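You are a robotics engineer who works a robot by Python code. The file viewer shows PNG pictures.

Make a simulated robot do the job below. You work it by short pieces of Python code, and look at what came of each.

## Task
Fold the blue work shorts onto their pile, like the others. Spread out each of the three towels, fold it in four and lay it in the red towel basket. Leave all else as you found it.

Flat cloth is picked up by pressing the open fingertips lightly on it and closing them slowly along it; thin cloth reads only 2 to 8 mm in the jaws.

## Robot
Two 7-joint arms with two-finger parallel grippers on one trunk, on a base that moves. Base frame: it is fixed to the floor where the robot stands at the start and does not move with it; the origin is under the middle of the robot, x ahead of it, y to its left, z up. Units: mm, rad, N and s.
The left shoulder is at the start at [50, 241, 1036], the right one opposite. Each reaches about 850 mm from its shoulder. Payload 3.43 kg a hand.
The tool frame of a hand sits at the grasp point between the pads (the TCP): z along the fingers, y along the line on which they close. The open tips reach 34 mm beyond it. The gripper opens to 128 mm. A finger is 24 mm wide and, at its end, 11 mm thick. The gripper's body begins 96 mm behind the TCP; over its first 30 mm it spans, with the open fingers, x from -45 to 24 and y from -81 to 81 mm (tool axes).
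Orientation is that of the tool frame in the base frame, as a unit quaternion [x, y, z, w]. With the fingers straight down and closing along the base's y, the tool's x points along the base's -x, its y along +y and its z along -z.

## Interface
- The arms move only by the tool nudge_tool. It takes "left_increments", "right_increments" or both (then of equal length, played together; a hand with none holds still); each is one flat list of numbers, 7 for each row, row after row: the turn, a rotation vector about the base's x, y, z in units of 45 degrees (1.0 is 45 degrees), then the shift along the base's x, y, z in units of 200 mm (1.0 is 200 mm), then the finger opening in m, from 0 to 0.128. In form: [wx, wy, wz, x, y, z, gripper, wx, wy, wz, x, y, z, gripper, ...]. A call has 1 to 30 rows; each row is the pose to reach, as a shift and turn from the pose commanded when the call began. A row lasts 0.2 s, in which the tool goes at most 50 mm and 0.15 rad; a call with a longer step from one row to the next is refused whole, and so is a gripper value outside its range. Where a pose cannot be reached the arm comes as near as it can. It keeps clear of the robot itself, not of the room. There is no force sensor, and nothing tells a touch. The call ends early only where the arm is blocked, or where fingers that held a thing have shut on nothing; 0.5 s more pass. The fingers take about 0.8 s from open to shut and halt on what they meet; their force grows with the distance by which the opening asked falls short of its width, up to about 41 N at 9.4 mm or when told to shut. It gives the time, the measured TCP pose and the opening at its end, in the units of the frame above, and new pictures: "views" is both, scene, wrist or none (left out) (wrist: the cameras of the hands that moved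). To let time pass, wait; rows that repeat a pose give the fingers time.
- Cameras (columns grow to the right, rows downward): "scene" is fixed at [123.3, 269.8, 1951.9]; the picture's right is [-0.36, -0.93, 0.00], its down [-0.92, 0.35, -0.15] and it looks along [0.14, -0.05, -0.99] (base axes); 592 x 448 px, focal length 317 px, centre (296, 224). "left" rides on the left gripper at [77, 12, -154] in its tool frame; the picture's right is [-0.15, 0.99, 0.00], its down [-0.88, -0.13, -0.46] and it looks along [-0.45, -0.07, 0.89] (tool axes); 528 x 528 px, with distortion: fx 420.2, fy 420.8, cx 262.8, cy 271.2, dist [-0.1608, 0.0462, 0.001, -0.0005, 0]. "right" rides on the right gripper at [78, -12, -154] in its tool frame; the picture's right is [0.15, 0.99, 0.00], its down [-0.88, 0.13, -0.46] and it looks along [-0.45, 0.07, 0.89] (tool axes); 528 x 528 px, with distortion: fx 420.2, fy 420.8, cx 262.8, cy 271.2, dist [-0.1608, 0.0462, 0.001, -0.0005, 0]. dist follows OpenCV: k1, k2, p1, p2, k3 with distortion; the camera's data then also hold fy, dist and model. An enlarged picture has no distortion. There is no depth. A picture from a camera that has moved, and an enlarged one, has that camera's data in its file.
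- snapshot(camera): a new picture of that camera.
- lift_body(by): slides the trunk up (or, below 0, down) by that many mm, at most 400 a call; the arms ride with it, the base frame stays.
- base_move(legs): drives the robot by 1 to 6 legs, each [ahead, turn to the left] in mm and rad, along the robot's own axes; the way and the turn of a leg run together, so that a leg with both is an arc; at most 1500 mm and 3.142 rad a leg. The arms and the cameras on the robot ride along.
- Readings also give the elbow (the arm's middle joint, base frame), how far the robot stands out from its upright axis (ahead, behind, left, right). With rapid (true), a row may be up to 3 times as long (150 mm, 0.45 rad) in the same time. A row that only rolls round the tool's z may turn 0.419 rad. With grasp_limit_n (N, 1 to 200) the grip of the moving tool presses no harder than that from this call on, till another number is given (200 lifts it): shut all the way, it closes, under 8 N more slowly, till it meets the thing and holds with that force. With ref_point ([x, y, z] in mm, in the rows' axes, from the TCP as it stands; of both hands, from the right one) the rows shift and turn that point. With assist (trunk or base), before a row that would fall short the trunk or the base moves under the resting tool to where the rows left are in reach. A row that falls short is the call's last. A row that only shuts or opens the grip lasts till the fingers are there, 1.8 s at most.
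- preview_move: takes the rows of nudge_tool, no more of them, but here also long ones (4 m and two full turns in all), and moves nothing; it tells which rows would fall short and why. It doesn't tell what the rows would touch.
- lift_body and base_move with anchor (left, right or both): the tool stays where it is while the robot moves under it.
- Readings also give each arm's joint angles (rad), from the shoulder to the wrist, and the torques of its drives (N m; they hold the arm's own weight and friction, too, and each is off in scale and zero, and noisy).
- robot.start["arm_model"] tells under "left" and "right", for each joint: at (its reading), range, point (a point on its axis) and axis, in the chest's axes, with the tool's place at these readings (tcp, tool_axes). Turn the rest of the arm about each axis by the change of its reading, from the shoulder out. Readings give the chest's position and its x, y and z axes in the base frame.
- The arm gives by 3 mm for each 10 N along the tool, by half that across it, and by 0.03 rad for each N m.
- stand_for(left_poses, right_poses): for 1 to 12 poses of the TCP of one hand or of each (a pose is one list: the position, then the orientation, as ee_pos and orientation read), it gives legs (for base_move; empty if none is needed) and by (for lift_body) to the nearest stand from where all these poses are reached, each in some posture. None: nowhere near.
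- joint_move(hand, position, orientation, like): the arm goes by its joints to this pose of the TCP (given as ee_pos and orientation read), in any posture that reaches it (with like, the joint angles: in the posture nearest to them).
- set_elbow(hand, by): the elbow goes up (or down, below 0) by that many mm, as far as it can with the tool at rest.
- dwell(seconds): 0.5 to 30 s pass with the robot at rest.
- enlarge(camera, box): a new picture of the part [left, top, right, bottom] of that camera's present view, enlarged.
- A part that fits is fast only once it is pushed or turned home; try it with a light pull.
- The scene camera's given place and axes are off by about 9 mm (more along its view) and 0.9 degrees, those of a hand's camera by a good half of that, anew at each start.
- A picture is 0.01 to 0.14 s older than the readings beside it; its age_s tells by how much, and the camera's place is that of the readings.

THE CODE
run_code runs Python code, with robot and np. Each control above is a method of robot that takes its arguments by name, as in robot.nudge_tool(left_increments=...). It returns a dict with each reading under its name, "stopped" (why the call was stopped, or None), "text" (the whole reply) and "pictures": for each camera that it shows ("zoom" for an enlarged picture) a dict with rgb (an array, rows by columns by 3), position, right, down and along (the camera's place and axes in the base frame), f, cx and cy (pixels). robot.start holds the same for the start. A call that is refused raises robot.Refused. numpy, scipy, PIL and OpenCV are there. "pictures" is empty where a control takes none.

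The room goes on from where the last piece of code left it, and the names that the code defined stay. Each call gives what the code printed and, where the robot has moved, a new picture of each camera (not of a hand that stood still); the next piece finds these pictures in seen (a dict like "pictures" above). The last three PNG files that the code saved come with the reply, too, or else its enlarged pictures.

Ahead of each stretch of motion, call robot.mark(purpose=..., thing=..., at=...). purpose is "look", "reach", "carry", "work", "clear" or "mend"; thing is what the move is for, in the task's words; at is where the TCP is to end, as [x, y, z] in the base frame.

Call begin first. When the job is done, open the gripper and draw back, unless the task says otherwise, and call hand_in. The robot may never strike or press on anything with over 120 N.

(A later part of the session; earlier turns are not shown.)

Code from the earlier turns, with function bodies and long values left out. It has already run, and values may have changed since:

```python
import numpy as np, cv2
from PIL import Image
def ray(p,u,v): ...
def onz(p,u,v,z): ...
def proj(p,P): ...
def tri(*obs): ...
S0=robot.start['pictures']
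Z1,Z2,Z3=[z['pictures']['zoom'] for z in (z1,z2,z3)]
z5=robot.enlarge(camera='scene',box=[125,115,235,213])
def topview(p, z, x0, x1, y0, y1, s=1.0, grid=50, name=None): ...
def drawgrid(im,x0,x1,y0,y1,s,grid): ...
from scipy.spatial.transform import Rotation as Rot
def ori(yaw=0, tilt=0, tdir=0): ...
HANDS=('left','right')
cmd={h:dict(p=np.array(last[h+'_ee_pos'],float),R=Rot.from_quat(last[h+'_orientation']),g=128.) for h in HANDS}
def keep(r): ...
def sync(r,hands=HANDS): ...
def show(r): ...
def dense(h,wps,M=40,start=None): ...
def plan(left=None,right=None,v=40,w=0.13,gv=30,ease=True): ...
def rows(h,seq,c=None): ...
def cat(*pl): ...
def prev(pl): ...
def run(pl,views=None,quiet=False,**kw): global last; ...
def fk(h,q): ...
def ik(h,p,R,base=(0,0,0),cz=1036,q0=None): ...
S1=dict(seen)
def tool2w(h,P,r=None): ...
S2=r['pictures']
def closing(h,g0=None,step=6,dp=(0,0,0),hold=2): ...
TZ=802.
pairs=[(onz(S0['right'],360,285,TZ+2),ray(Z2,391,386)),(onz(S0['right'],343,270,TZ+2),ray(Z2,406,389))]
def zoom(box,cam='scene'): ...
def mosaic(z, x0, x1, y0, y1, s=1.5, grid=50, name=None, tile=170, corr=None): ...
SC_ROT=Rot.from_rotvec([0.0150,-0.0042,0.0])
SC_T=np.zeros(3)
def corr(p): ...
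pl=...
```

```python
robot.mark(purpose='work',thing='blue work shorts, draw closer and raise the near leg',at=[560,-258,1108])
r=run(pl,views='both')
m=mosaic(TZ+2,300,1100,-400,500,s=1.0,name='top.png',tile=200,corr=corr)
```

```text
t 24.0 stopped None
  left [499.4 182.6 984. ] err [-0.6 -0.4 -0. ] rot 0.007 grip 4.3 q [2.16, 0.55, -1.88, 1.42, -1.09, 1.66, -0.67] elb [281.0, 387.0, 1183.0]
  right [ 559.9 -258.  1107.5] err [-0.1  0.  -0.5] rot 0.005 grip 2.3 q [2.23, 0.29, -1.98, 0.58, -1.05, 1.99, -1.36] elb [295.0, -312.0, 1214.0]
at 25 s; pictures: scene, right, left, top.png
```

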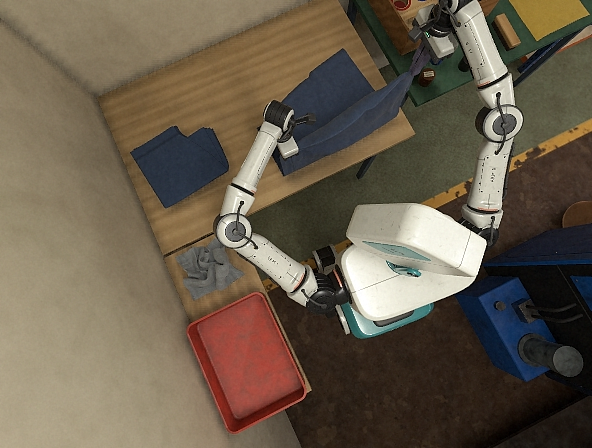

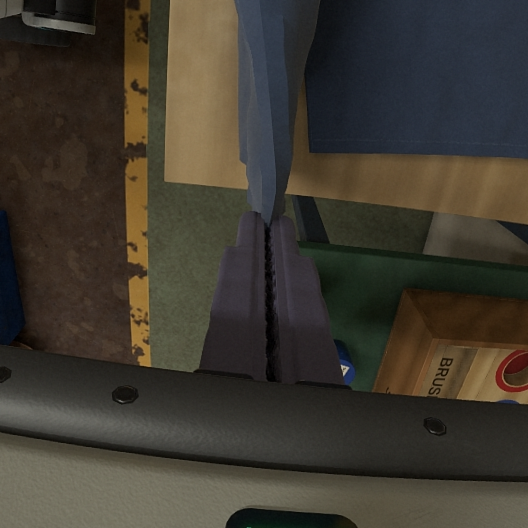

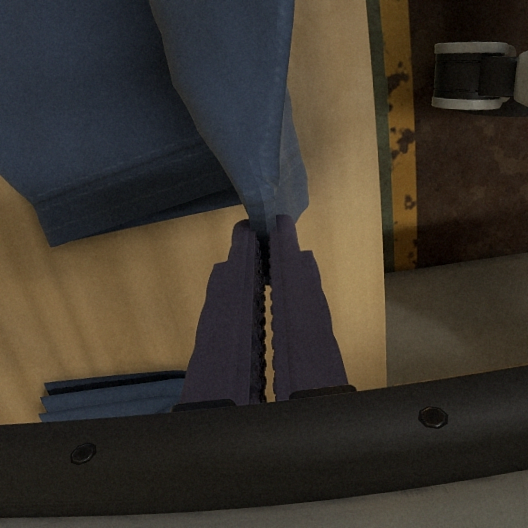

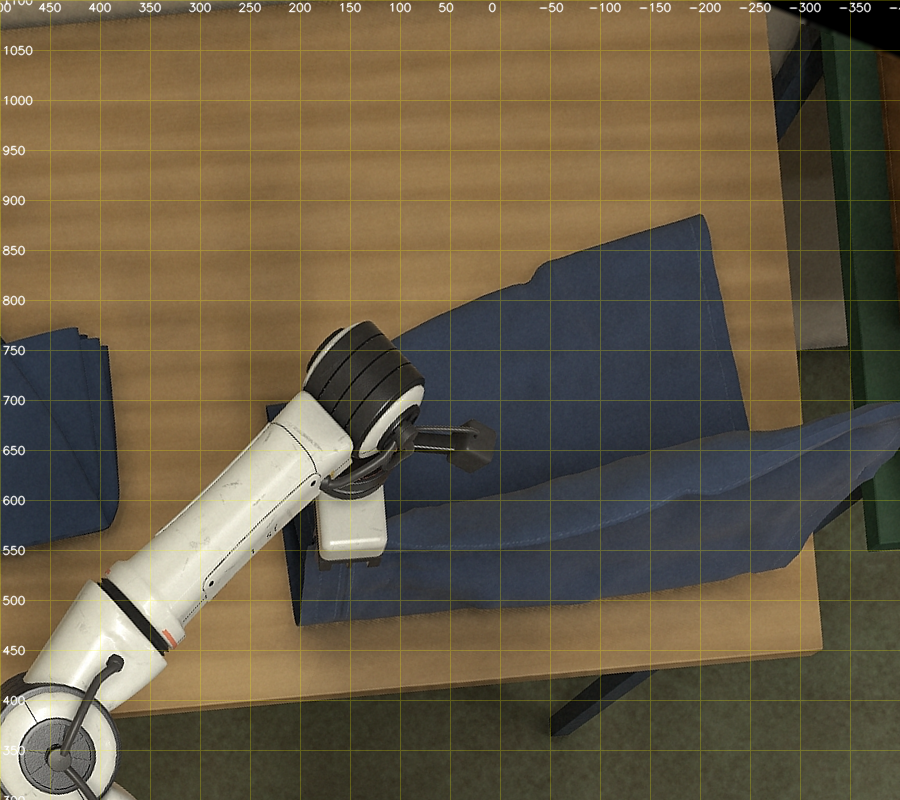

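```python
print('far waist',onz(seen['left'],52,246,808),'far inner hem',onz(seen['right'],310,152,804))
print('knee',tri((S0['right'],500,20),(S1['right'],45,18)),tri((S1['right'],0,20),(seen['left'],440,100)))
for b in [(214,111,30)]:
    for h,p,R in [('left',[500,183,984],ori(95)),('right',[560,-258,1108],ori(-87)),('left',[690,215,850],ori(98)),('right',[880,-190,850],ori(-80)),('left',[560,-10,836],ori(8)),('right',[810,25,836],ori(8))]:
        print(h,p,ik(h,p,R,b))
robot.mark(purpose='work',thing='blue work shorts, step closer while holding the raised leg',at=[560,-258,1108])
r=robot.base_move(legs=[[90,0.62],[150,-0.1]],anchor='both');last=r
print(r['text']);show(r)
```

```text
far waist [692.  235.4 808. ] far inner hem [ 610.8 -257.8  804. ]
knee (array([ 335.3, -145.3,  914.8]), [74.3, 74.3]) (array([ 773.2,  -65.5, 1664.3]), [133.8, 133.8])
left [500, 183, 984] (array([ 2.3, -0. , -1.6,  1.7, -0.9,  1.5, -0.4]), 0.0002952340302477204)
right [560, -258, 1108] (array([ 2.9,  1.5, -1.8,  2.2, -0.7,  2. , -0. ]), 233.0465213867552)
left [690, 215, 850] (array([ 1.8, -0.3, -1.8,  0.9, -1.1,  1.5, -0.8]), 0.0012756215645682723)
right [880, -190, 850] (array([ 2.2,  1.3, -2.2,  1.3, -1.4,  1.6, -1.3]), 0.0013150057009418197)
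left [560, -10, 836] (array([ 1.7, -0.4, -1.6,  1.5, -1.5,  1.3, -1.7]), 67.4013822374301)
right [810, 25, 836] (array([ 2. ,  1.1, -2.1,  1.6, -1.4,  1.5, -2.2]), 0.0010852915811775323)
t: 29.1
left_ee_pos: [501.0, 178.8, 983.5]
left_orientation: [0.735, -0.678, 0.0, 0.001]
left_grip_width: 4.3
left_joint angles: [2.098, 0.14, -1.777, 1.222, -1.038, 1.641, -0.775]
left_joint torques: [14.12, 1.5, 4.05, -2.58, 0.04, 0.13, -0.16]
left_elbow: [265.0, 362.0, 1189.0]
right_ee_pos: [557.6, -262.2, 1107.7]
right_orientation: [0.691, 0.723, -0.001, 0.0]
right_grip_width: 2.3
right_joint angles: [2.742, 0.958, -2.267, 1.379, -1.04, 2.012, -0.976]
right_joint torques: [7.77, -10.28, 5.4, -2.32, -0.05, 0.15, 0.07]
right_elbow: [333.0, -408.0, 1207.0]
trunk travel left (down, up): [-207.0, 194.0]
robot x, y, heading: [49.5, 10.4, 0.328]
stands out: [550.0, 280.0, 330.0, 550.0]
chest position: [47.8, 8.0, 1036.2]
chest axes: [[0.9464, 0.323, -0.0001], [-0.323, 0.9464, -0.0001], [0.0001, 0.0001, 1.0]]
cut short: leg 1
t 29.1 stopped None
  left [501.  178.8 983.5] err [ 1.  -4.2 -0.5] rot 0.007 grip 4.3 q [2.1, 0.14, -1.78, 1.22, -1.04, 1.64, -0.78] elb [265.0, 362.0, 1189.0]
  right [ 557.6 -262.2 1107.7] err [-2.4 -4.2 -0.3] rot 0.007 grip 2.3 q [2.74, 0.96, -2.27, 1.38, -1.04, 2.01, -0.98] elb [333.0, -408.0, 1207.0]
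at 29 s; pictures: scene, right, left
```

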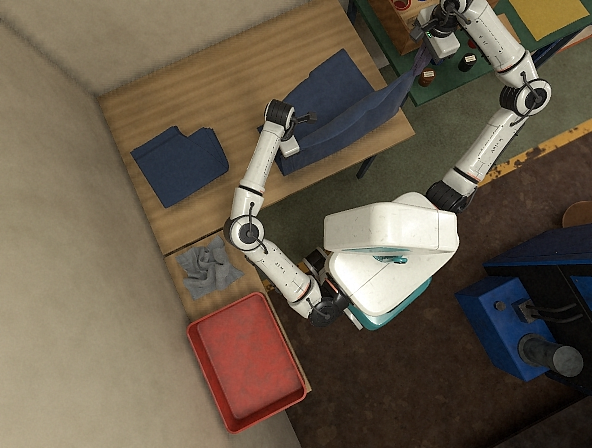

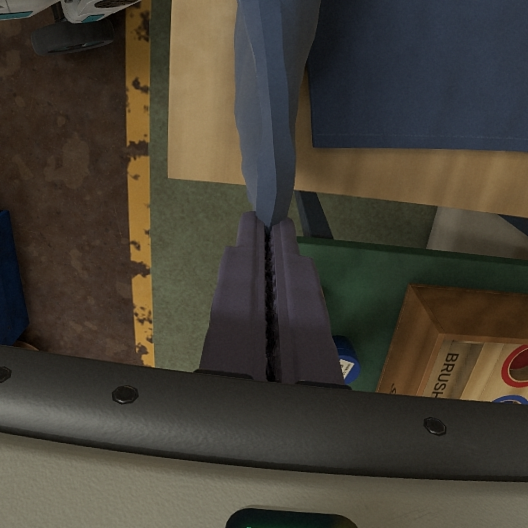

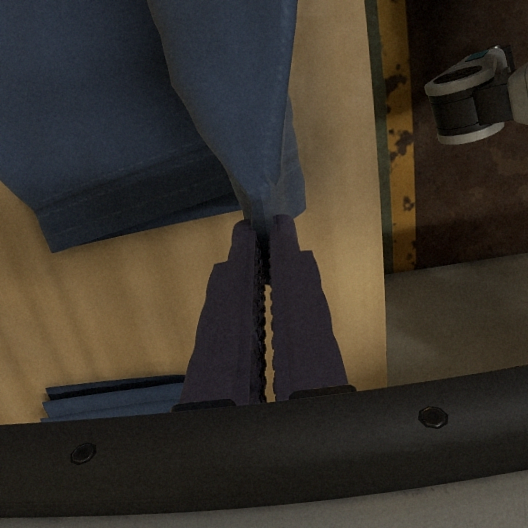

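```python
sync(last)
def ikm(h,p,R,base,cz,q0=None):
    best=None
    for s in ([q0] if q0 is not None else [])+[last[h+'_joint angles'],[1.9,.5,-1.9,1.2,-1.2,1.5,-1.],[1.3,.2,-1.,1.2,-1.2,1.0,1.],[1.5,1.0,-1.5,1.2,-1.2,1.2,0.]]:
        q,e=ik(h,p,R,base,cz,s)
        if best is None or e<best[1]-.5: best=(q,e)
        if e<1: break
    return best
def legpath(b,legs,n=4):
    x,y,th=b[0],b[1],np.radians(b[2]);out=[]
    for d,a in legs:
        for i in range(n):
            x+=d/n*np.cos(th+a/n/2);y+=d/n*np.sin(th+a/n/2);th+=a/n;out.append((x,y,np.degrees(th)))
    return out
np.set_printoptions(precision=2)
b0=(48,8,18.8)
for cz in (1130,1180):
  for legs in ([[60,.3],[125,-.3]],):
    print(cz,legs)
    for b in legpath(b0,legs,2):
        print(np.array(b),*[ikm(h,cmd[h]['p'],cmd[h]['R'],b,cz) for h in HANDS])
    for h,p,R in [('left',[680,215,850],ori(98)),('right',[875,-190,850],ori(-80)),('left',[555,-10,836],ori(188)),('right',[810,25,836],ori(8))]:
        print(h,p,ikm(h,p,R,b,cz))
    for hd in (20,28):
      for h,p,R in [('left',[790,700,1090],ori(103,45,20)),('right',[840,450,1090],ori(-77,45,35)),('left',[530,650,880],ori(103,45,13)),('right',[585,410,880],ori(-77,45,13))]:
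        print(hd,h,p,ikm(h,p,R,(b[0],b[1],hd),cz))
```

```text
1130 [[60, 0.3], [125, -0.3]]
[75.6  19.77 27.39] (array([ 1.97,  0.  , -1.81,  1.32, -1.12,  1.45, -0.73]), 0.00015924110658961142) (array([ 0.41,  1.87,  0.07,  1.84, -1.14,  1.96, -0.83]), 0.0028649971195753177)
[101.12  35.53  35.99] (array([ 1.98, -0.17, -1.77,  1.27, -1.1 ,  1.45, -0.75]), 0.00010652127521461688) (array([ 1.06,  2.14, -0.57,  1.96, -1.07,  1.96, -0.93]), 0.001520402854499057)
[154.3   68.36  27.39] (array([ 2.05,  0.04, -1.77,  1.66, -1.1 ,  1.37, -0.45]), 0.0005229741131762336) (array([ 1.02,  2.09, -0.48,  2.03, -1.03,  1.96, -0.95]), 0.0016119645069378533)
[211.79  92.88  18.8 ] (array([ 2.14,  0.19, -1.77,  1.98, -1.07,  1.29, -0.15]), 0.0008517175387926966) (array([ 0.98,  2.04, -0.38,  2.1 , -0.98,  1.96, -0.96]), 0.0017291067445218326)
left [680, 215, 850] (array([ 1.75, -0.  , -1.98,  1.27, -1.27,  1.24, -0.58]), 0.0003820887289069655)
right [875, -190, 850] (array([ 1.88,  0.89, -2.34,  1.07, -1.13,  1.23, -1.38]), 0.0006990491637410372)
left [555, -10, 836] (array([ 1.34, -0.35, -1.57,  1.4 , -1.81,  1.55,  1.55]), 16.09279119678387)
right [810, 25, 836] (array([ 1.81,  0.62, -2.16,  1.37, -1.27,  1.18, -2.32]), 0.0010586756299219978)
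20 left [790, 700, 1090] (array([ 1.96,  0.67, -1.92,  0.92, -1.46,  0.91, -1.42]), 0.0006027093185476483)
20 right [840, 450, 1090] (array([ 1.82, -0.35, -1.58,  0.41, -1.8 ,  1.06, -0.6 ]), 1.4188898084043908)
20 left [530, 650, 880] (array([ 1.81,  1.61, -2.09,  2.07, -2.16,  0.62, -0.95]), 0.0021284141934149563)
20 right [585, 410, 880] (array([ 1.24, -0.35, -1.57,  1.38, -2.67,  1.78,  0.16]), 4.537518721510347)
28 left [790, 700, 1090] (array([ 1.87,  0.35, -1.86,  0.58, -1.32,  0.92, -1.61]), 0.0015665706437059358)
28 right [840, 450, 1090] (array([ 2.06, -0.11, -2.17,  0.82, -1.33,  0.89, -0.35]), 0.0008865286269698309)
28 left [530, 650, 880] (array([ 1.71,  1.34, -2.01,  1.97, -2.14,  0.59, -0.89]), 0.002114857032372425)
28 right [585, 410, 880] (array([ 1.8 , -0.35, -2.04,  1.47, -1.98,  1.46,  0.61]), 0.0015099640770209939)
1180 [[60, 0.3], [125, -0.3]]
[75.6  19.77 27.39] (array([ 1.89,  0.  , -1.87,  1.36, -1.18,  1.37, -0.7 ]), 0.0002596717306680718) (array([ 0.76,  1.74, -0.3 ,  1.95, -1.27,  1.96, -0.79]), 0.007740040700315942)
[101.12  35.53  35.99] (array([ 1.9 , -0.17, -1.83,  1.3 , -1.17,  1.37, -0.73]), 0.00017988603075569213) (array([ 1.34,  2.08, -0.85,  2.07, -1.2 ,  1.96, -0.88]), 0.0013525111240064263)
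[154.3   68.36  27.39] (array([ 1.97,  0.02, -1.83,  1.69, -1.19,  1.29, -0.41]), 0.000633672911100135) (array([ 1.32,  2.02, -0.8 ,  2.14, -1.16,  1.96, -0.9 ]), 0.0014491013553491266)
[211.79  92.88  18.8 ] (array([ 2.04,  0.16, -1.84,  2.02, -1.21,  1.22, -0.09]), 0.0010010371506242062) (array([ 1.3 ,  1.96, -0.74,  2.21, -1.11,  1.96, -0.91]), 0.0014891240357640032)
left [680, 215, 850] (array([ 1.65, -0.02, -2.02,  1.23, -1.32,  1.18, -0.58]), 0.00042944605598371066)
right [875, -190, 850] (array([ 1.76,  0.86, -2.33,  1.03, -1.11,  1.13, -1.4 ]), 0.0008081891843404926)
left [555, -10, 836] (array([ 1.15, -0.35, -1.57,  1.35, -1.99,  1.56,  1.5 ]), 15.205172878893173)
right [810, 25, 836] (array([ 1.71,  0.59, -2.18,  1.32, -1.3 ,  1.09, -2.32]), 0.001150229700069204)
20 left [790, 700, 1090] (array([ 1.89,  0.7 , -1.95,  0.99, -1.51,  0.81, -1.35]), 0.0006564112857378874)
20 right [840, 450, 1090] (array([ 1.9 , -0.35, -2.18,  0.53, -1.27,  0.85, -0.5 ]), 0.0021536703136209785)
20 left [530, 650, 880] (array([ 1.68,  1.54, -2.15,  2.01, -2.39,  0.48, -0.74]), 0.003027115176217333)
20 right [585, 410, 880] (array([ 1.1 , -0.35, -1.59,  1.31, -2.81,  1.72,  0.14]), 3.859943289442946)
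28 left [790, 700, 1090] (array([ 1.81,  0.41, -1.89,  0.69, -1.38,  0.82, -1.53]), 0.0010509889720058802)
28 right [840, 450, 1090] (array([ 2.  , -0.08, -2.18,  0.9 , -1.45,  0.83, -0.23]), 0.0011243727453669134)
28 left [530, 650, 880] (array([ 1.52,  1.3 , -1.96,  1.91, -2.33,  0.49, -0.76]), 0.0027577957980047703)
28 right [585, 410, 880] (array([ 1.62, -0.35, -2.06,  1.41, -2.14,  1.48,  0.62]), 0.0016124436963021091)
at 29 s; pictures: none, as the robot has not moved
```

```python
legs=[[60,.33],[122,-.48]]
hp={'left':([560,193,972],ori(97)),'right':([700,-232,1068],ori(-83,12,8))}
for h in HANDS:
    q=last[h+'_joint angles']
    for b in [b0]+legpath(b0,legs,3):
        q,e=ik(h,*hp[h],b,1166,q);print(h,np.array(b),q,round(e,1))
print(ikm('left',[555,-10,836],ori(188),b,1166))
```

```text
left [48.   8.  18.8] [ 1.84  0.05 -1.91  1.06 -1.18  1.43 -0.85] 0.0
left [66.55 15.48 25.1 ] [ 1.83 -0.09 -1.88  0.99 -1.17  1.44 -0.87] 0.0
left [84.17 24.94 31.41] [ 1.82 -0.23 -1.86  0.92 -1.17  1.46 -0.9 ] 0.0
left [100.64  36.29  37.71] [ 1.68 -0.35 -1.58  0.85 -1.46  1.6  -0.9 ] 0.1
left [134.7   58.51  28.54] [ 1.69 -0.05 -1.58  1.31 -1.45  1.58 -0.58] 0.0
left [171.86  75.02  19.37] [ 1.7   0.19 -1.59  1.66 -1.44  1.57 -0.32] 0.0
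left [211.18  85.4   10.21] [ 1.72  0.4  -1.59  1.97 -1.43  1.56 -0.06] 0.0
right [48.   8.  18.8] [ 2.34  0.96 -2.32  1.37 -1.24  1.39 -1.1 ] 0.0
right [66.55 15.48 25.1 ] [ 2.52  1.23 -2.36  1.57 -1.4   1.53 -1.02] 0.0
right [84.17 24.94 31.41] [ 2.66  1.55 -2.25  1.72 -1.6   1.79 -1.  ] 0.0
right [100.64  36.29  37.71] [ 2.2   1.78 -1.64  1.83 -1.68  1.96 -1.04] 0.0
right [134.7   58.51  28.54] [ 2.17  1.65 -1.69  1.86 -1.59  1.86 -1.  ] 0.0
right [171.86  75.02  19.37] [ 2.13  1.5  -1.72  1.89 -1.52  1.77 -0.97] 0.0
right [211.18  85.4   10.21] [ 2.09  1.35 -1.72  1.91 -1.46  1.7  -0.95] 0.0
(array([ 1.72, -0.35, -2.01,  1.42, -1.34,  1.12,  1.65]), 0.002245949224687878)
at 29 s; pictures: none, as the robot has not moved
```

```python
robot.mark(purpose='work',thing='blue work shorts, fold near leg over (raise trunk, step closer)',at=[700,-232,1080])
r=robot.lift_body(by=130,anchor='both');last=r;print(r['stopped'],r['chest position'],r['text'][-60:]);sync(r)
pl=plan(left=[([560,193,978],ori(97),None)],right=[([635,-245,1102],ori(-85,6,8),None)][:0]+[([700,-232,1080],ori(-83,12,8),None)],v=30)
r=run(pl)
if not r['stopped']:
    r=robot.base_move(legs=[[60,.25],[124,-.40]],anchor='both');last=r
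    print(r['text']);sync(r)
```

```text
None [47.8, 7.9, 1166.0] .3231, -0.0001], [-0.3231, 0.9464, 0.0], [0.0001, 0.0, 1.0]]
t 33.6 stopped None
  left [560.1 193.3 978.5] err [0.1 0.3 0.5] rot 0.004 grip 4.3 q [1.84, 0.05, -1.9, 1.05, -1.18, 1.45, -0.85] elb [303.0, 347.0, 1244.0]
  right [ 700.1 -232.1 1081.2] err [ 0.1 -0.1  1.2] rot 0.004 grip 2.3 q [2.24, 0.99, -2.12, 1.35, -1.33, 1.49, -1.09] elb [396.0, -393.0, 1272.0]
t: 40.2
left_ee_pos: [561.8, 190.2, 978.6]
left_orientation: [0.746, -0.666, 0.0, -0.002]
left_grip_width: 4.3
left_joint angles: [2.068, 0.379, -1.929, 2.002, -1.204, 1.253, -0.14]
left_joint torques: [11.58, -0.22, 4.43, -2.1, 0.09, 0.34, -0.09]
left_elbow: [471.0, 463.0, 1302.0]
right_ee_pos: [697.4, -236.6, 1081.1]
right_orientation: [0.663, 0.741, 0.079, 0.071]
right_grip_width: 2.3
right_joint angles: [2.475, 1.288, -2.133, 1.92, -1.374, 1.616, -0.941]
right_joint torques: [8.3, -8.21, 6.43, -1.8, -0.22, -0.04, 0.06]
right_elbow: [423.0, -429.0, 1241.0]
trunk travel left (down, up): [-338.0, 63.0]
robot x, y, heading: [219.0, 77.8, 0.163]
stands out: [470.0, 280.0, 400.0, 600.0]
chest position: [217.0, 78.3, 1167.2]
chest axes: [[0.987, 0.1609, 0.0001], [-0.1609, 0.987, 0.0001], [0.0, -0.0001, 1.0]]
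at 40 s; pictures: scene, right, left
```

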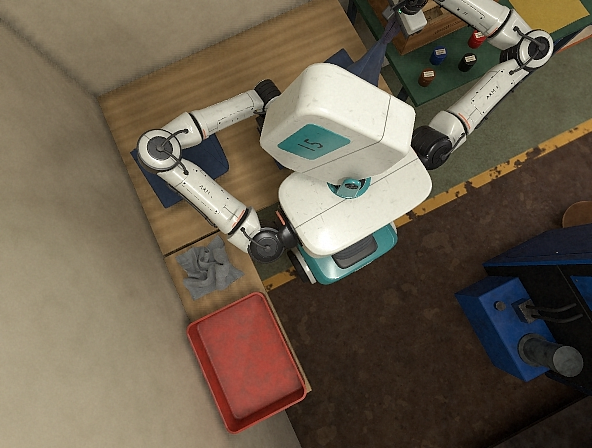

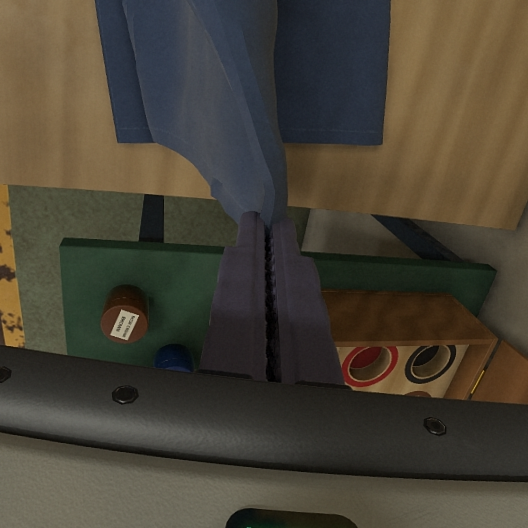

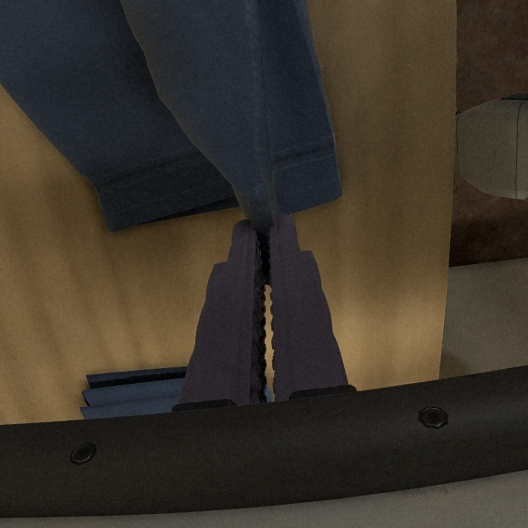

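```python
np.set_printoptions(precision=1,suppress=True,linewidth=160)
show(last)
W={h:robot.snapshot(camera=h)['pictures'][h] for h in HANDS}
print('far hem',onz(W['right'],383,145,805),'inner hem',onz(W['right'],117,142,805))
print('far waist',onz(W['left'],110,230,810),'band end',onz(W['left'],93,186,808),'fold at waist',onz(W['left'],341,196,825))
print('table corner',onz(W['right'],515,228,802))
im=np.hstack([topview(W['left'],805,400,1000,-50,450,s=1.2),topview(W['right'],805,400,1000,-400,100,s=1.2)])
Image.fromarray(im).save('b.png')
```

```text
t 40.2 stopped None
  left [561.8 190.2 978.6] err [0. 0. 0.] rot 0.000 grip 4.3 q [2.07, 0.38, -1.93, 2.0, -1.2, 1.25, -0.14] elb [471.0, 463.0, 1302.0]
  right [ 697.4 -236.6 1081.1] err [0. 0. 0.] rot 0.000 grip 2.3 q [2.48, 1.29, -2.13, 1.92, -1.37, 1.62, -0.94] elb [423.0, -429.0, 1241.0]
far hem [ 887.7 -198.7  805. ] inner hem [ 614.1 -255.7  805. ]
far waist [692.3 233.6 810. ] band end [700.3 195.6 808. ] fold at waist [503.4 206.9 825. ]
table corner [1134.6 -253.9  802. ]
at 41 s; pictures: b.png
```

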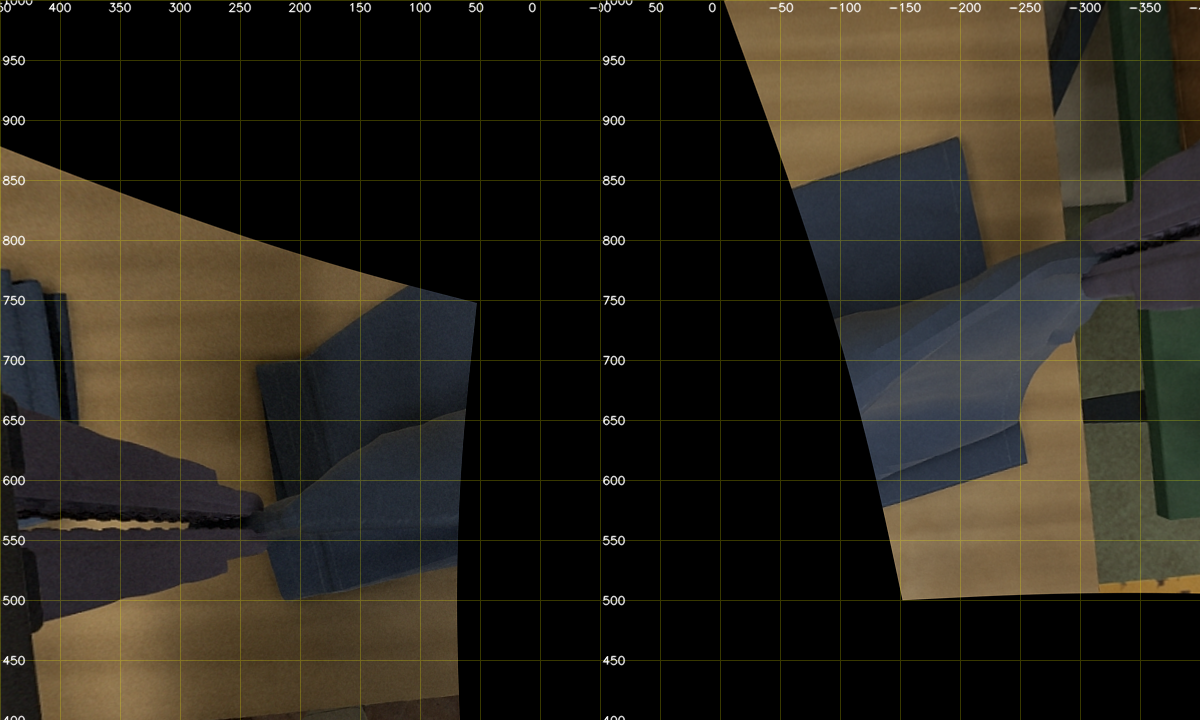

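```python
def tcp_of(tip,R): return np.array(tip,float)-R.apply([0,0,34])
RL=ori(98,22,188);RR=ori(-78,4,190)
pl=plan(left=[(tcp_of([638,206,895],ori(98,11,188)),ori(98,11,188),None),(tcp_of([681,214,824],RL),RL,None)],
        right=[(tcp_of([815,-202,950],ori(-80,4,10)),ori(-80,4,10),None),(tcp_of([872,-185,818],RR),RR,None)],v=28)
p=prev(pl)
if 'every row' in p['text']:
    robot.mark(purpose='work',thing='blue work shorts, lay near leg on far leg',at=[874,-185,852])
    r=run(pl,views='wrist')
```

```text
rows 12 every row is in reach
t 43.7 stopped None
  left [693.3 216.2 855.6] err [-0.3  0.4  0.1] rot 0.003 grip 4.3 q [1.57, 0.07, -1.97, 0.88, -1.05, 1.55, -0.86] elb [534.0, 377.0, 1159.0]
  right [ 874.1 -184.2  851.7] err [-0.2  0.4 -0.2] rot 0.004 grip 2.3 q [1.59, 0.49, -2.09, 0.65, -1.14, 1.35, -1.53] elb [604.0, -236.0, 1163.0]
at 44 s; pictures: scene, right, left
```

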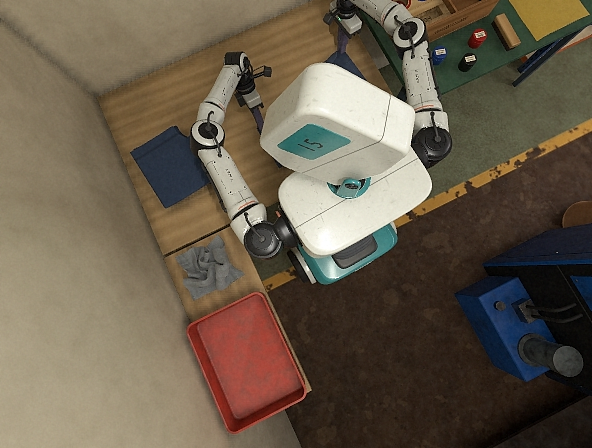

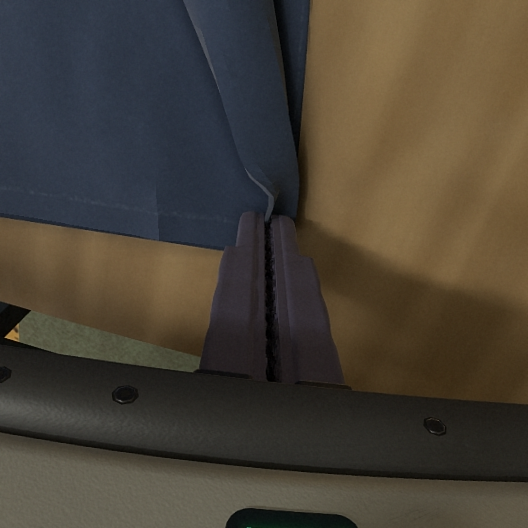

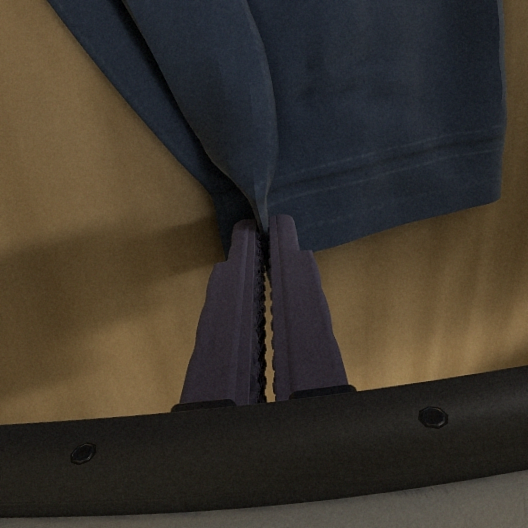

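```python
W=dict(seen)
im=np.hstack([topview(W['left'],815,480,900,50,300,s=2),topview(W['right'],812,580,1000,-280,-30,s=2)])
Image.fromarray(im).save('b.png')
for t in (10,15,20):
    R=ori(-78,t,190);print(t,ik('right',tcp_of([880,-184,825],R),R,(217,78,9.3),1167),ik('right',tcp_of([880,-184,825],R),R,(217,78,9.3),1100))
for t in (35,45):
    R=ori(98,t,188);print(t,ik('left',tcp_of([685,214,828],R),R,(217,78,9.3),1167))
```

```text
10 (array([ 1.5,  0.3, -2. ,  0.1, -1.2,  1.6, -1.8]), 9.482704656325978) (array([ 1.6,  0.3, -1.9,  0.1, -1.2,  1.7, -1.8]), 6.560180849223823)
15 (array([ 1.5,  0.3, -2. ,  0.1, -1.2,  1.6, -1.7]), 24.37612842702289) (array([ 1.6,  0.3, -2. ,  0.1, -1.2,  1.7, -1.8]), 21.364019309291344)
20 (array([ 1.5,  0.2, -1.9,  0.1, -1.3,  1.6, -1.7]), 39.25932146361209) (array([ 1.6,  0.2, -2. ,  0.1, -1.2,  1.7, -1.8]), 36.12325340476711)
35 (array([ 1.4, -0.2, -2. ,  0.1, -1. ,  1.9, -1.2]), 11.547072873673798)
45 (array([ 1.4, -0.2, -2.2,  0.1, -0.7,  1.9, -1.2]), 39.51549434415414)
at 44 s; pictures: b.png
```

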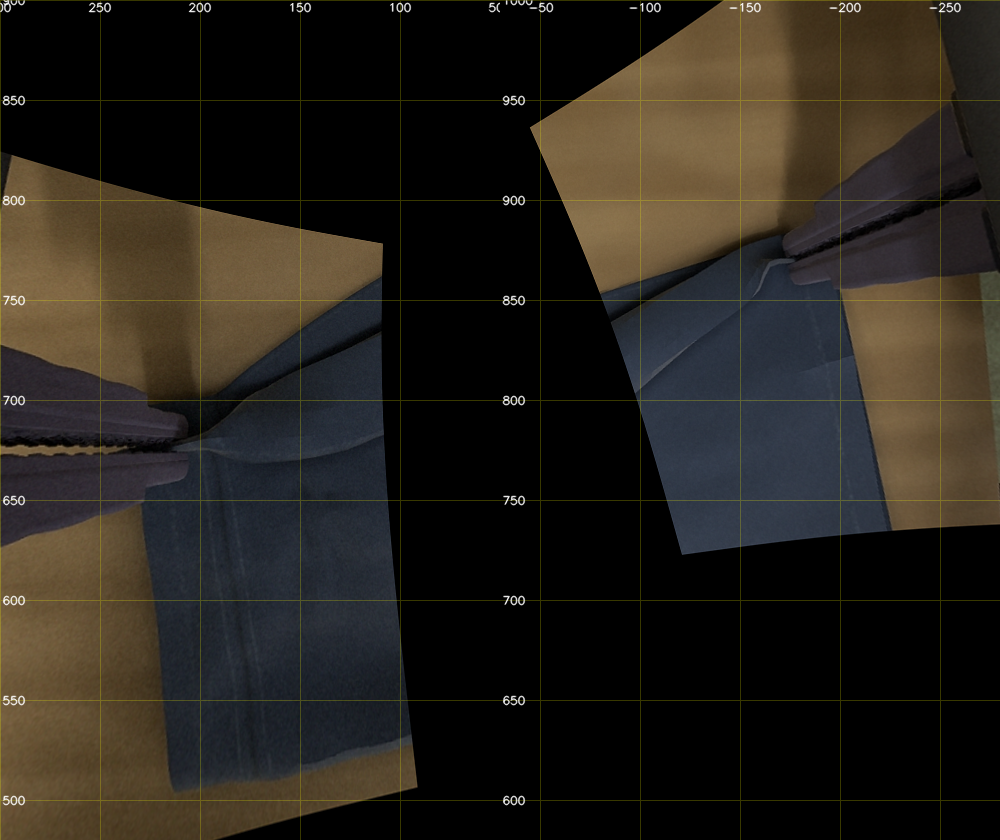

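```python
robot.mark(purpose='clear',thing='blue work shorts, let go and brush the edge outward',at=[880,-160,930])
RL2=ori(98,5,188);RR2=ori(-78,8,10)
pl=plan(left=[(tcp_of([683,214,825],RL),RL,26),(tcp_of([718,216,830],ori(98,14,188)),ori(98,14,188),30),(tcp_of([725,190,930],RL2),RL2,34)],
        right=[(tcp_of([873,-185,818],RR),RR,26),(tcp_of([908,-177,822],ori(-78,4,10)),ori(-78,4,10),30),(tcp_of([890,-140,930],RR2),RR2,34)],v=22,gv=9)
p=prev(pl)
if 'every row' in p['text']:
    r=run(pl,views='wrist')
```

```text
rows 11 every row is in reach
t 46.9 stopped None
  left [728.2 190.7 963.8] err [ 0.3  0.3 -0.1] rot 0.002 grip 33.0 q [1.84, 0.1, -1.94, 1.12, -1.11, 1.45, -0.68] elb [522.0, 387.0, 1243.0]
  right [ 885.5 -141.1  964.5] err [ 0.2 -0.3  0.8] rot 0.003 grip 33.3 q [1.89, 0.61, -2.12, 1.04, -1.2, 1.27, -1.28] elb [583.0, -271.0, 1240.0]
at 47 s; pictures: scene, right, left
```

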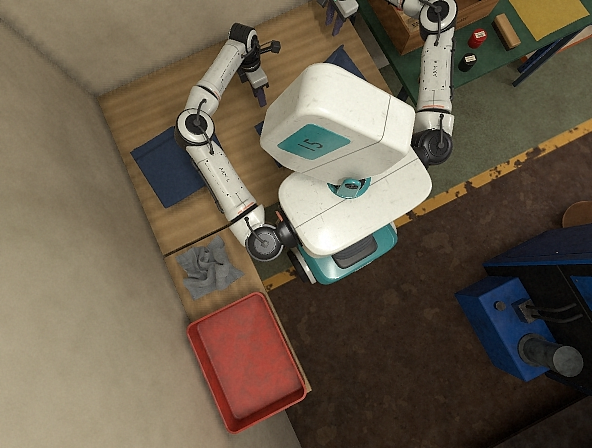

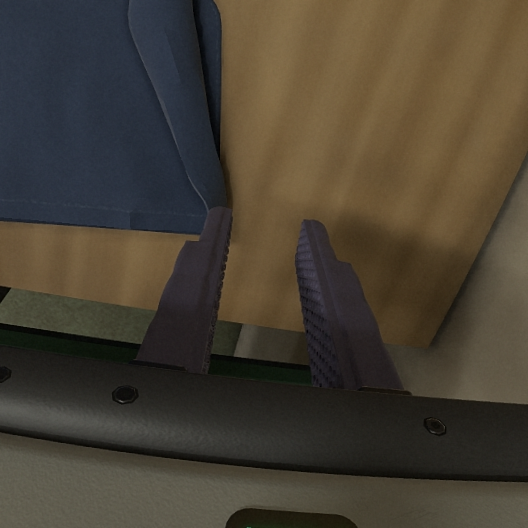

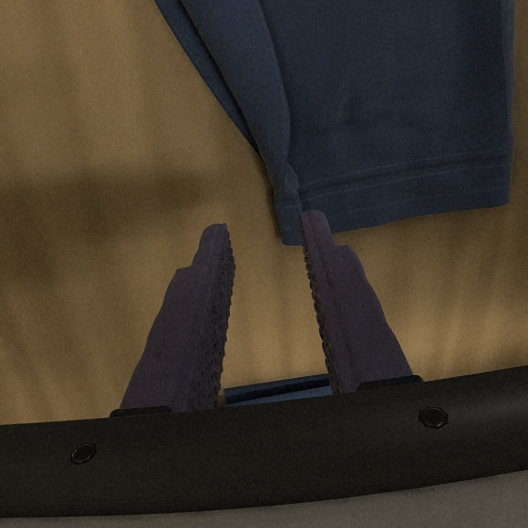

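```python
W2=dict(seen)
def both(W,z,x0,x1,y0,y1,s=1.6,name='b.png',grid=50):
    out=None
    for h in W:
        if h not in HANDS: continue
        p=W[h];im=topview(p,z,x0,x1,y0,y1,s,0)
        q=dict(p);m=np.full_like(p['rgb'],255);m[345:]=0;q['rgb']=m
        mk=topview(q,z,x0,x1,y0,y1,s,0)[:,:,0]>250
        if out is None: out=np.zeros_like(im)
        out[mk]=np.clip(im[mk]*1.4,0,255)
    if grid: out=drawgrid(out,x0,x1,y0,y1,s,grid)
    if name: Image.fromarray(out).save(name)
    return out
both(W2,812,450,950,-300,300,s=1.8)
print(tri((W['right'],185,0),(W2['right'],165,108)))
print(onz(W2['right'],128,15,825),onz(W2['right'],195,15,815),onz(W2['right'],219,10,805))
```

```text
(array([ 827.8, -101.9,  896.6]), [0.6, 0.6])
[788.4 -64.3 825. ] [826.3 -50.5 815. ] [839.7 -41.5 805. ]
at 47 s; pictures: b.png
```

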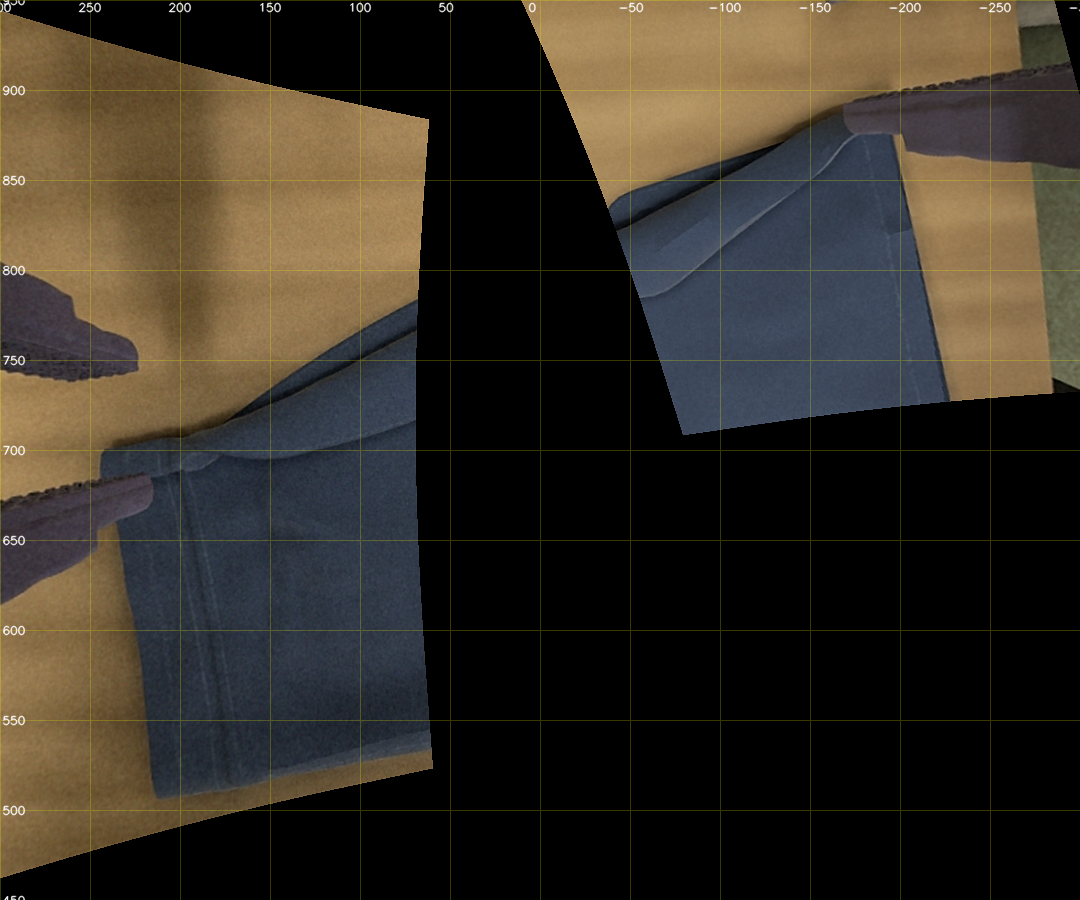

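```python
RS=ori(22,12,22)
robot.mark(purpose='mend',thing='blue work shorts, unroll the curled hip edge',at=[705,-8,880])
pl=plan(left=[([650,200,975],ori(112),34),([590,195,975],ori(125),40)],
        right=[(tcp_of([790,-70,925],ori(-25,10,15)),ori(-25,10,15),55),(tcp_of([712,-5,860],RS),RS,76)],v=35)
p=prev(pl)
if 'every row' in p['text']:
    r=run(pl,views='wrist')
    W3=r['pictures'];both(W3,812,450,950,-300,300,s=1.8)
```

```text
rows 15 every row is in reach
t 50.4 stopped None
  left [589.8 194.9 974.9] err [-0.2 -0.1 -0.1] rot 0.008 grip 38.9 q [2.1, 0.34, -2.01, 1.91, -1.16, 1.2, 0.25] elb [472.0, 453.0, 1311.0]
  right [705.   -7.6 892.8] err [-0.4  0.  -0.5] rot 0.004 grip 74.2 q [1.91, 0.67, -2.14, 1.94, -1.62, 1.03, -2.11] elb [574.0, -289.0, 1243.0]
at 50 s; pictures: scene, right, left, b.png
```

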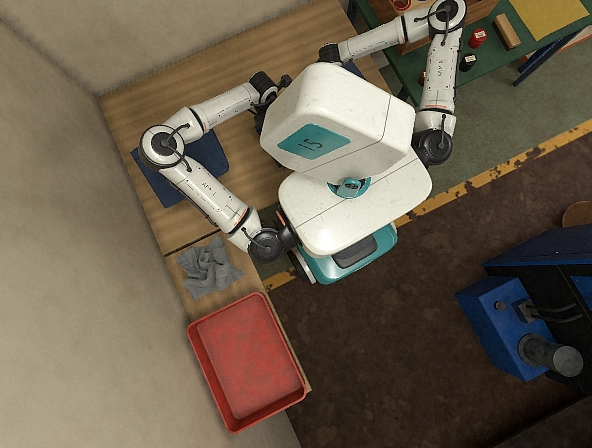

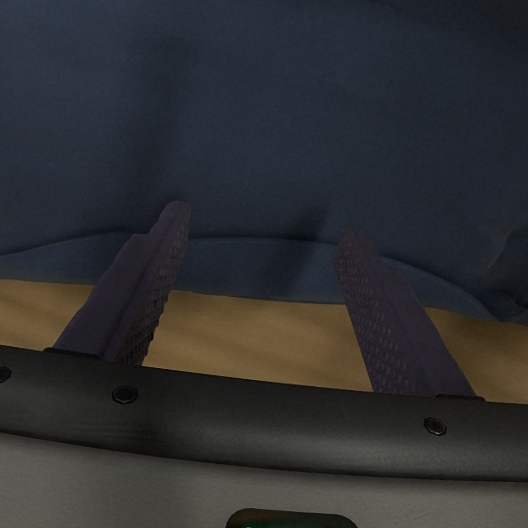

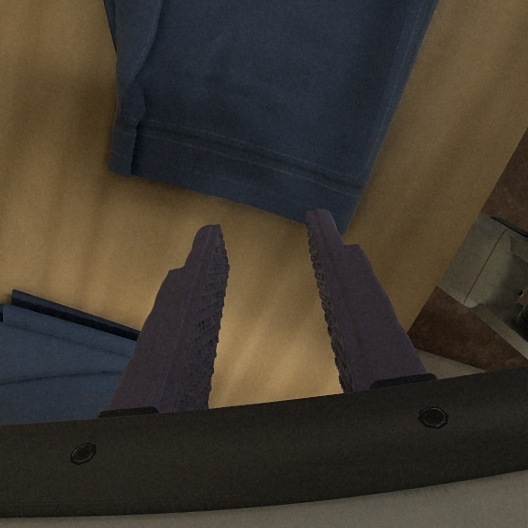

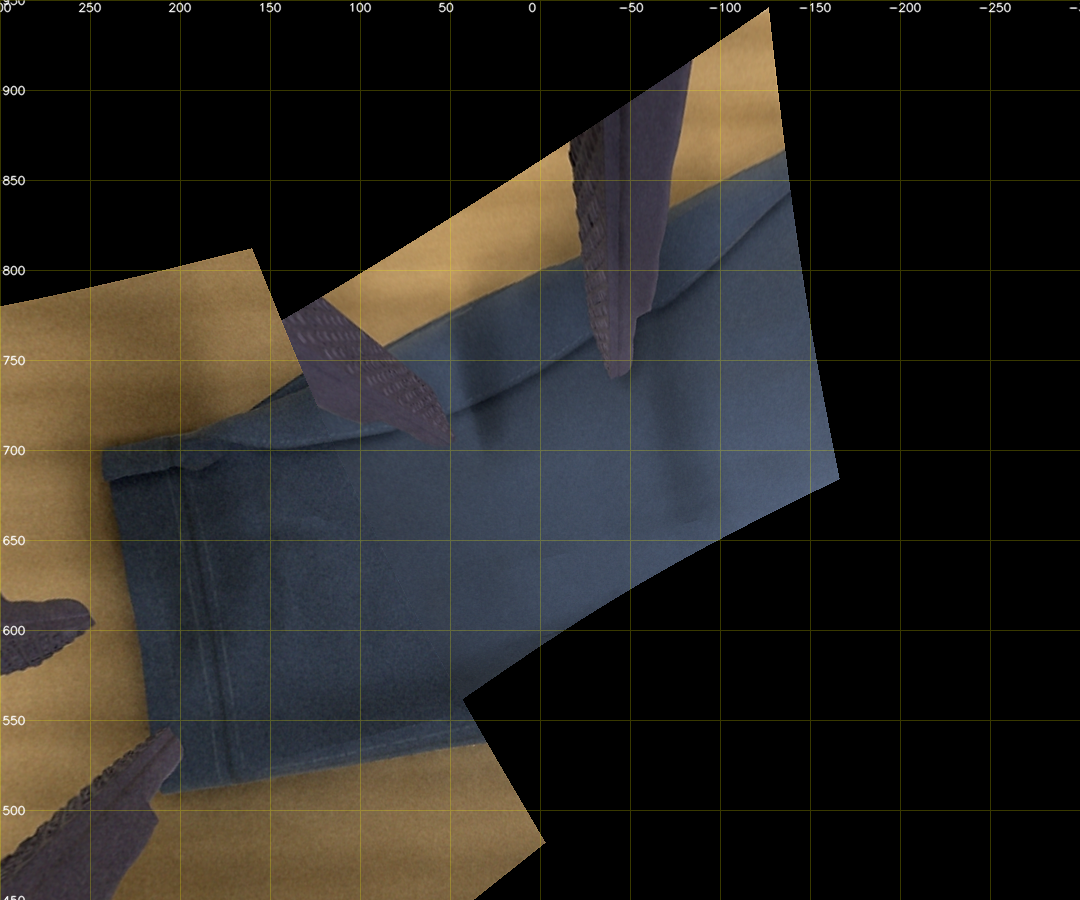

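```python
RS=ori(24,0,24);u=np.array([np.cos(np.radians(24)),np.sin(np.radians(24)),0])
s0=np.array([708,-7,808.5])
pl=plan(right=[(tcp_of(s0+[0,0,12],RS),RS,76),(tcp_of(s0+u*6,RS),RS,76),(tcp_of(s0+u*60,RS),RS,76),(tcp_of(s0+u*125+[0,0,3],RS),RS,76),(tcp_of(s0+u*140+[0,0,55],RS),RS,76)],v=18)
robot.mark(purpose='mend',thing='blue work shorts, sweep the curled edge flat',at=list(tcp_of(s0+u*140+[0,0,55],RS)))
r=run(pl,views='wrist')
W4={'right':r['pictures']['right'],'left':robot.snapshot(camera='left')['pictures']['left']};both(W4,808,450,950,-300,300,s=1.8);
```

```text
t 53.6 stopped None
  left [589.8 194.9 974.9] err [-0.2 -0.1 -0.1] rot 0.007 grip 38.9 q [2.1, 0.34, -2.01, 1.9, -1.16, 1.21, 0.24] elb [471.0, 453.0, 1310.0]
  right [835.9  50.3 897.6] err [0.  0.4 0.1] rot 0.003 grip 74.2 q [1.68, 0.2, -1.98, 0.88, -1.23, 1.35, -2.77] elb [615.0, -144.0, 1193.0]
at 54 s; pictures: scene, right, b.png
```

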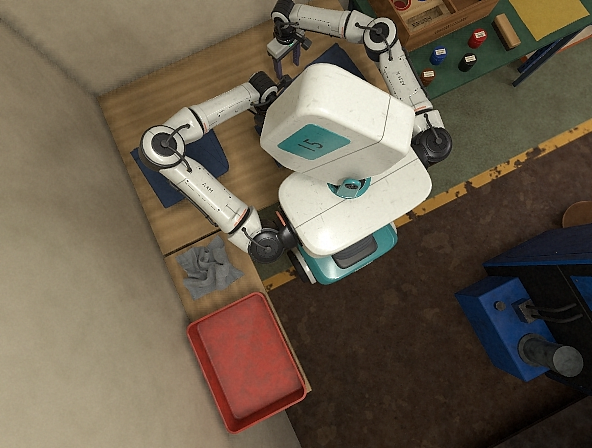

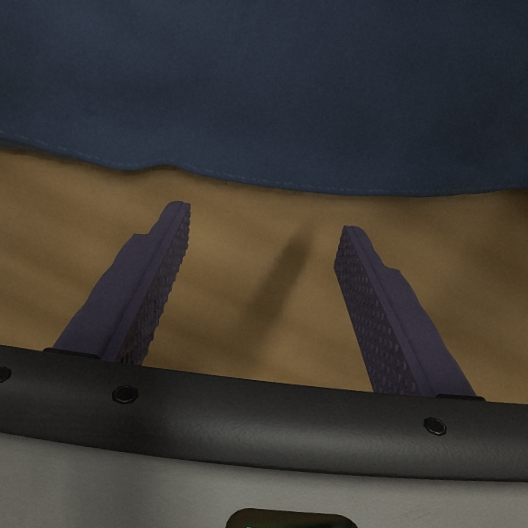

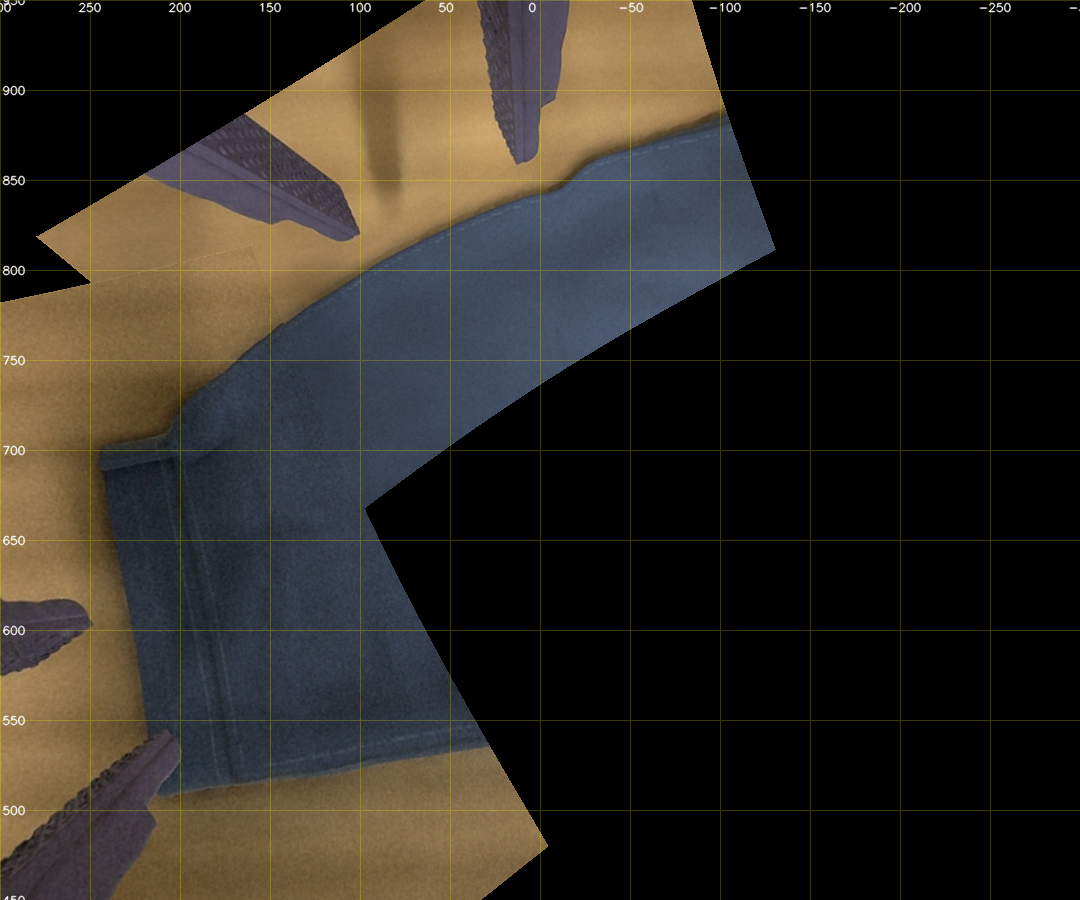

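```python
Z5=corr(z5['pictures']['zoom'])
print('pile corner tri',tri((W['left'],88,375),(W3['left'],12,291)))
for zz in (815,830):
    print(zz,{n:onz(Z5,*uv,zz)[:2] for n,uv in dict(nl=(232,428),fl=(68,173),wr=(262,51),hem=(402,55),nr=(500,268)).items()})
RL=ori(190,6,10);RR=ori(10)
pl=plan(left=[([570,60,935],ori(165,3,10),55),(tcp_of([568,-40,860],RL),RL,60)],right=[([815,25,900],ori(16),66),(tcp_of([795,2,860],RR),RR,60)],v=35)
p=prev(pl)
if 'every row' in p['text']:
    robot.mark(purpose='reach',thing='blue work shorts, both ends of the cross-fold line',at=[568,-40,840])
    r=run(pl,views='wrist');W5=r['pictures'];both(W5,810,450,950,-300,300,s=1.8)
```

```text
pile corner tri (array([755.3, 320.2, 827.7]), [48.2, 48.2])
815 {'nl': array([513.7, 652.1]), 'fl': array([768.8, 715.2]), 'wr': array([812.3, 531.9]), 'hem': array([766. , 423.1]), 'nr': array([561.6, 406.6])}
830 {'nl': array([508.5, 647. ]), 'fl': array([760.3, 709.3]), 'wr': array([803.2, 528.4]), 'hem': array([757.5, 421.1]), 'nr': array([555.8, 404.7])}
rows 10 left hand would fall short: row 10 (row 10: the arm would meet the robot's body; short by 8.0 mm and 0.035 rad; no clear posture reaches the last pose from here; it does with the tool turned by [-0.157, -0.209, -0.017] rad about the base axes; with assist the robot looks for a place from which the rows are in reach)
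at 54 s; pictures: scene
```

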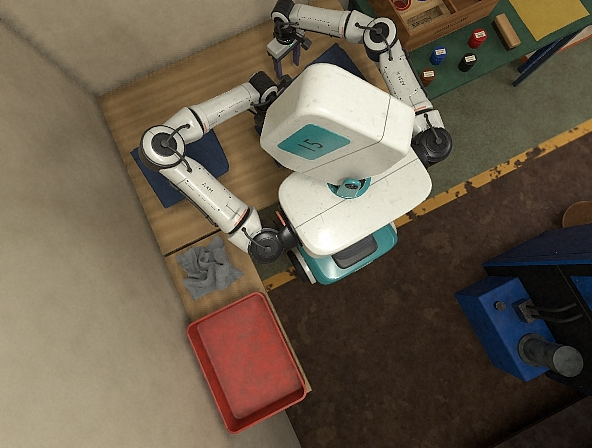

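```python
robot.mark(purpose='reach',thing='blue work shorts, both ends of the cross-fold line',at=[568,-40,840])
r=robot.base_move(legs=[[0,-0.17]],anchor='right');last=r;sync(r);print(r['stopped'],r['robot x, y, heading']);show(r)
RL=ori(190,6,10);RR=ori(10)
pl=plan(left=[([580,40,935],ori(160,3,10),55),(tcp_of([568,-40,860],RL),RL,60)],right=[([815,25,900],ori(16),66),(tcp_of([795,2,860],RR),RR,60)],v=35)
p=prev(pl)
if 'every row' in p['text']:
    r=run(pl,views='wrist');W5=r['pictures'];both(W5,810,450,950,-300,300,s=1.8)
```

```text
None [218.4, 78.6, 0.024]
t 55.7 stopped None
  left [602.  143.1 974.8] err [0. 0. 0.] rot 0.000 grip 38.9 q [2.1, 0.34, -2.0, 1.9, -1.16, 1.21, 0.25] elb [520.0, 415.0, 1309.0]
  right [835.3  51.8 897.2] err [0. 0. 0.] rot 0.000 grip 74.2 q [1.6, -0.13, -1.93, 0.46, -1.23, 1.44, -2.98] elb [577.0, -96.0, 1167.0]
rows 11 every row is in reach
t 59.1 stopped None
  left [564.4 -41.1 893.9] err [-0.1 -0.5  0.1] rot 0.006 grip 60.1 q [1.71, -0.21, -1.81, 1.55, -1.52, 1.34, 1.9] elb [559.9, 244.0, 1204.0]
  right [794.9   2.2 894.1] err [-0.1  0.2  0.1] rot 0.000 grip 59.4 q [1.7, 0.2, -1.97, 1.05, -1.26, 1.32, -2.5] elb [580.0, -196.0, 1200.0]
at 59 s; pictures: scene, right, left, b.png
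```

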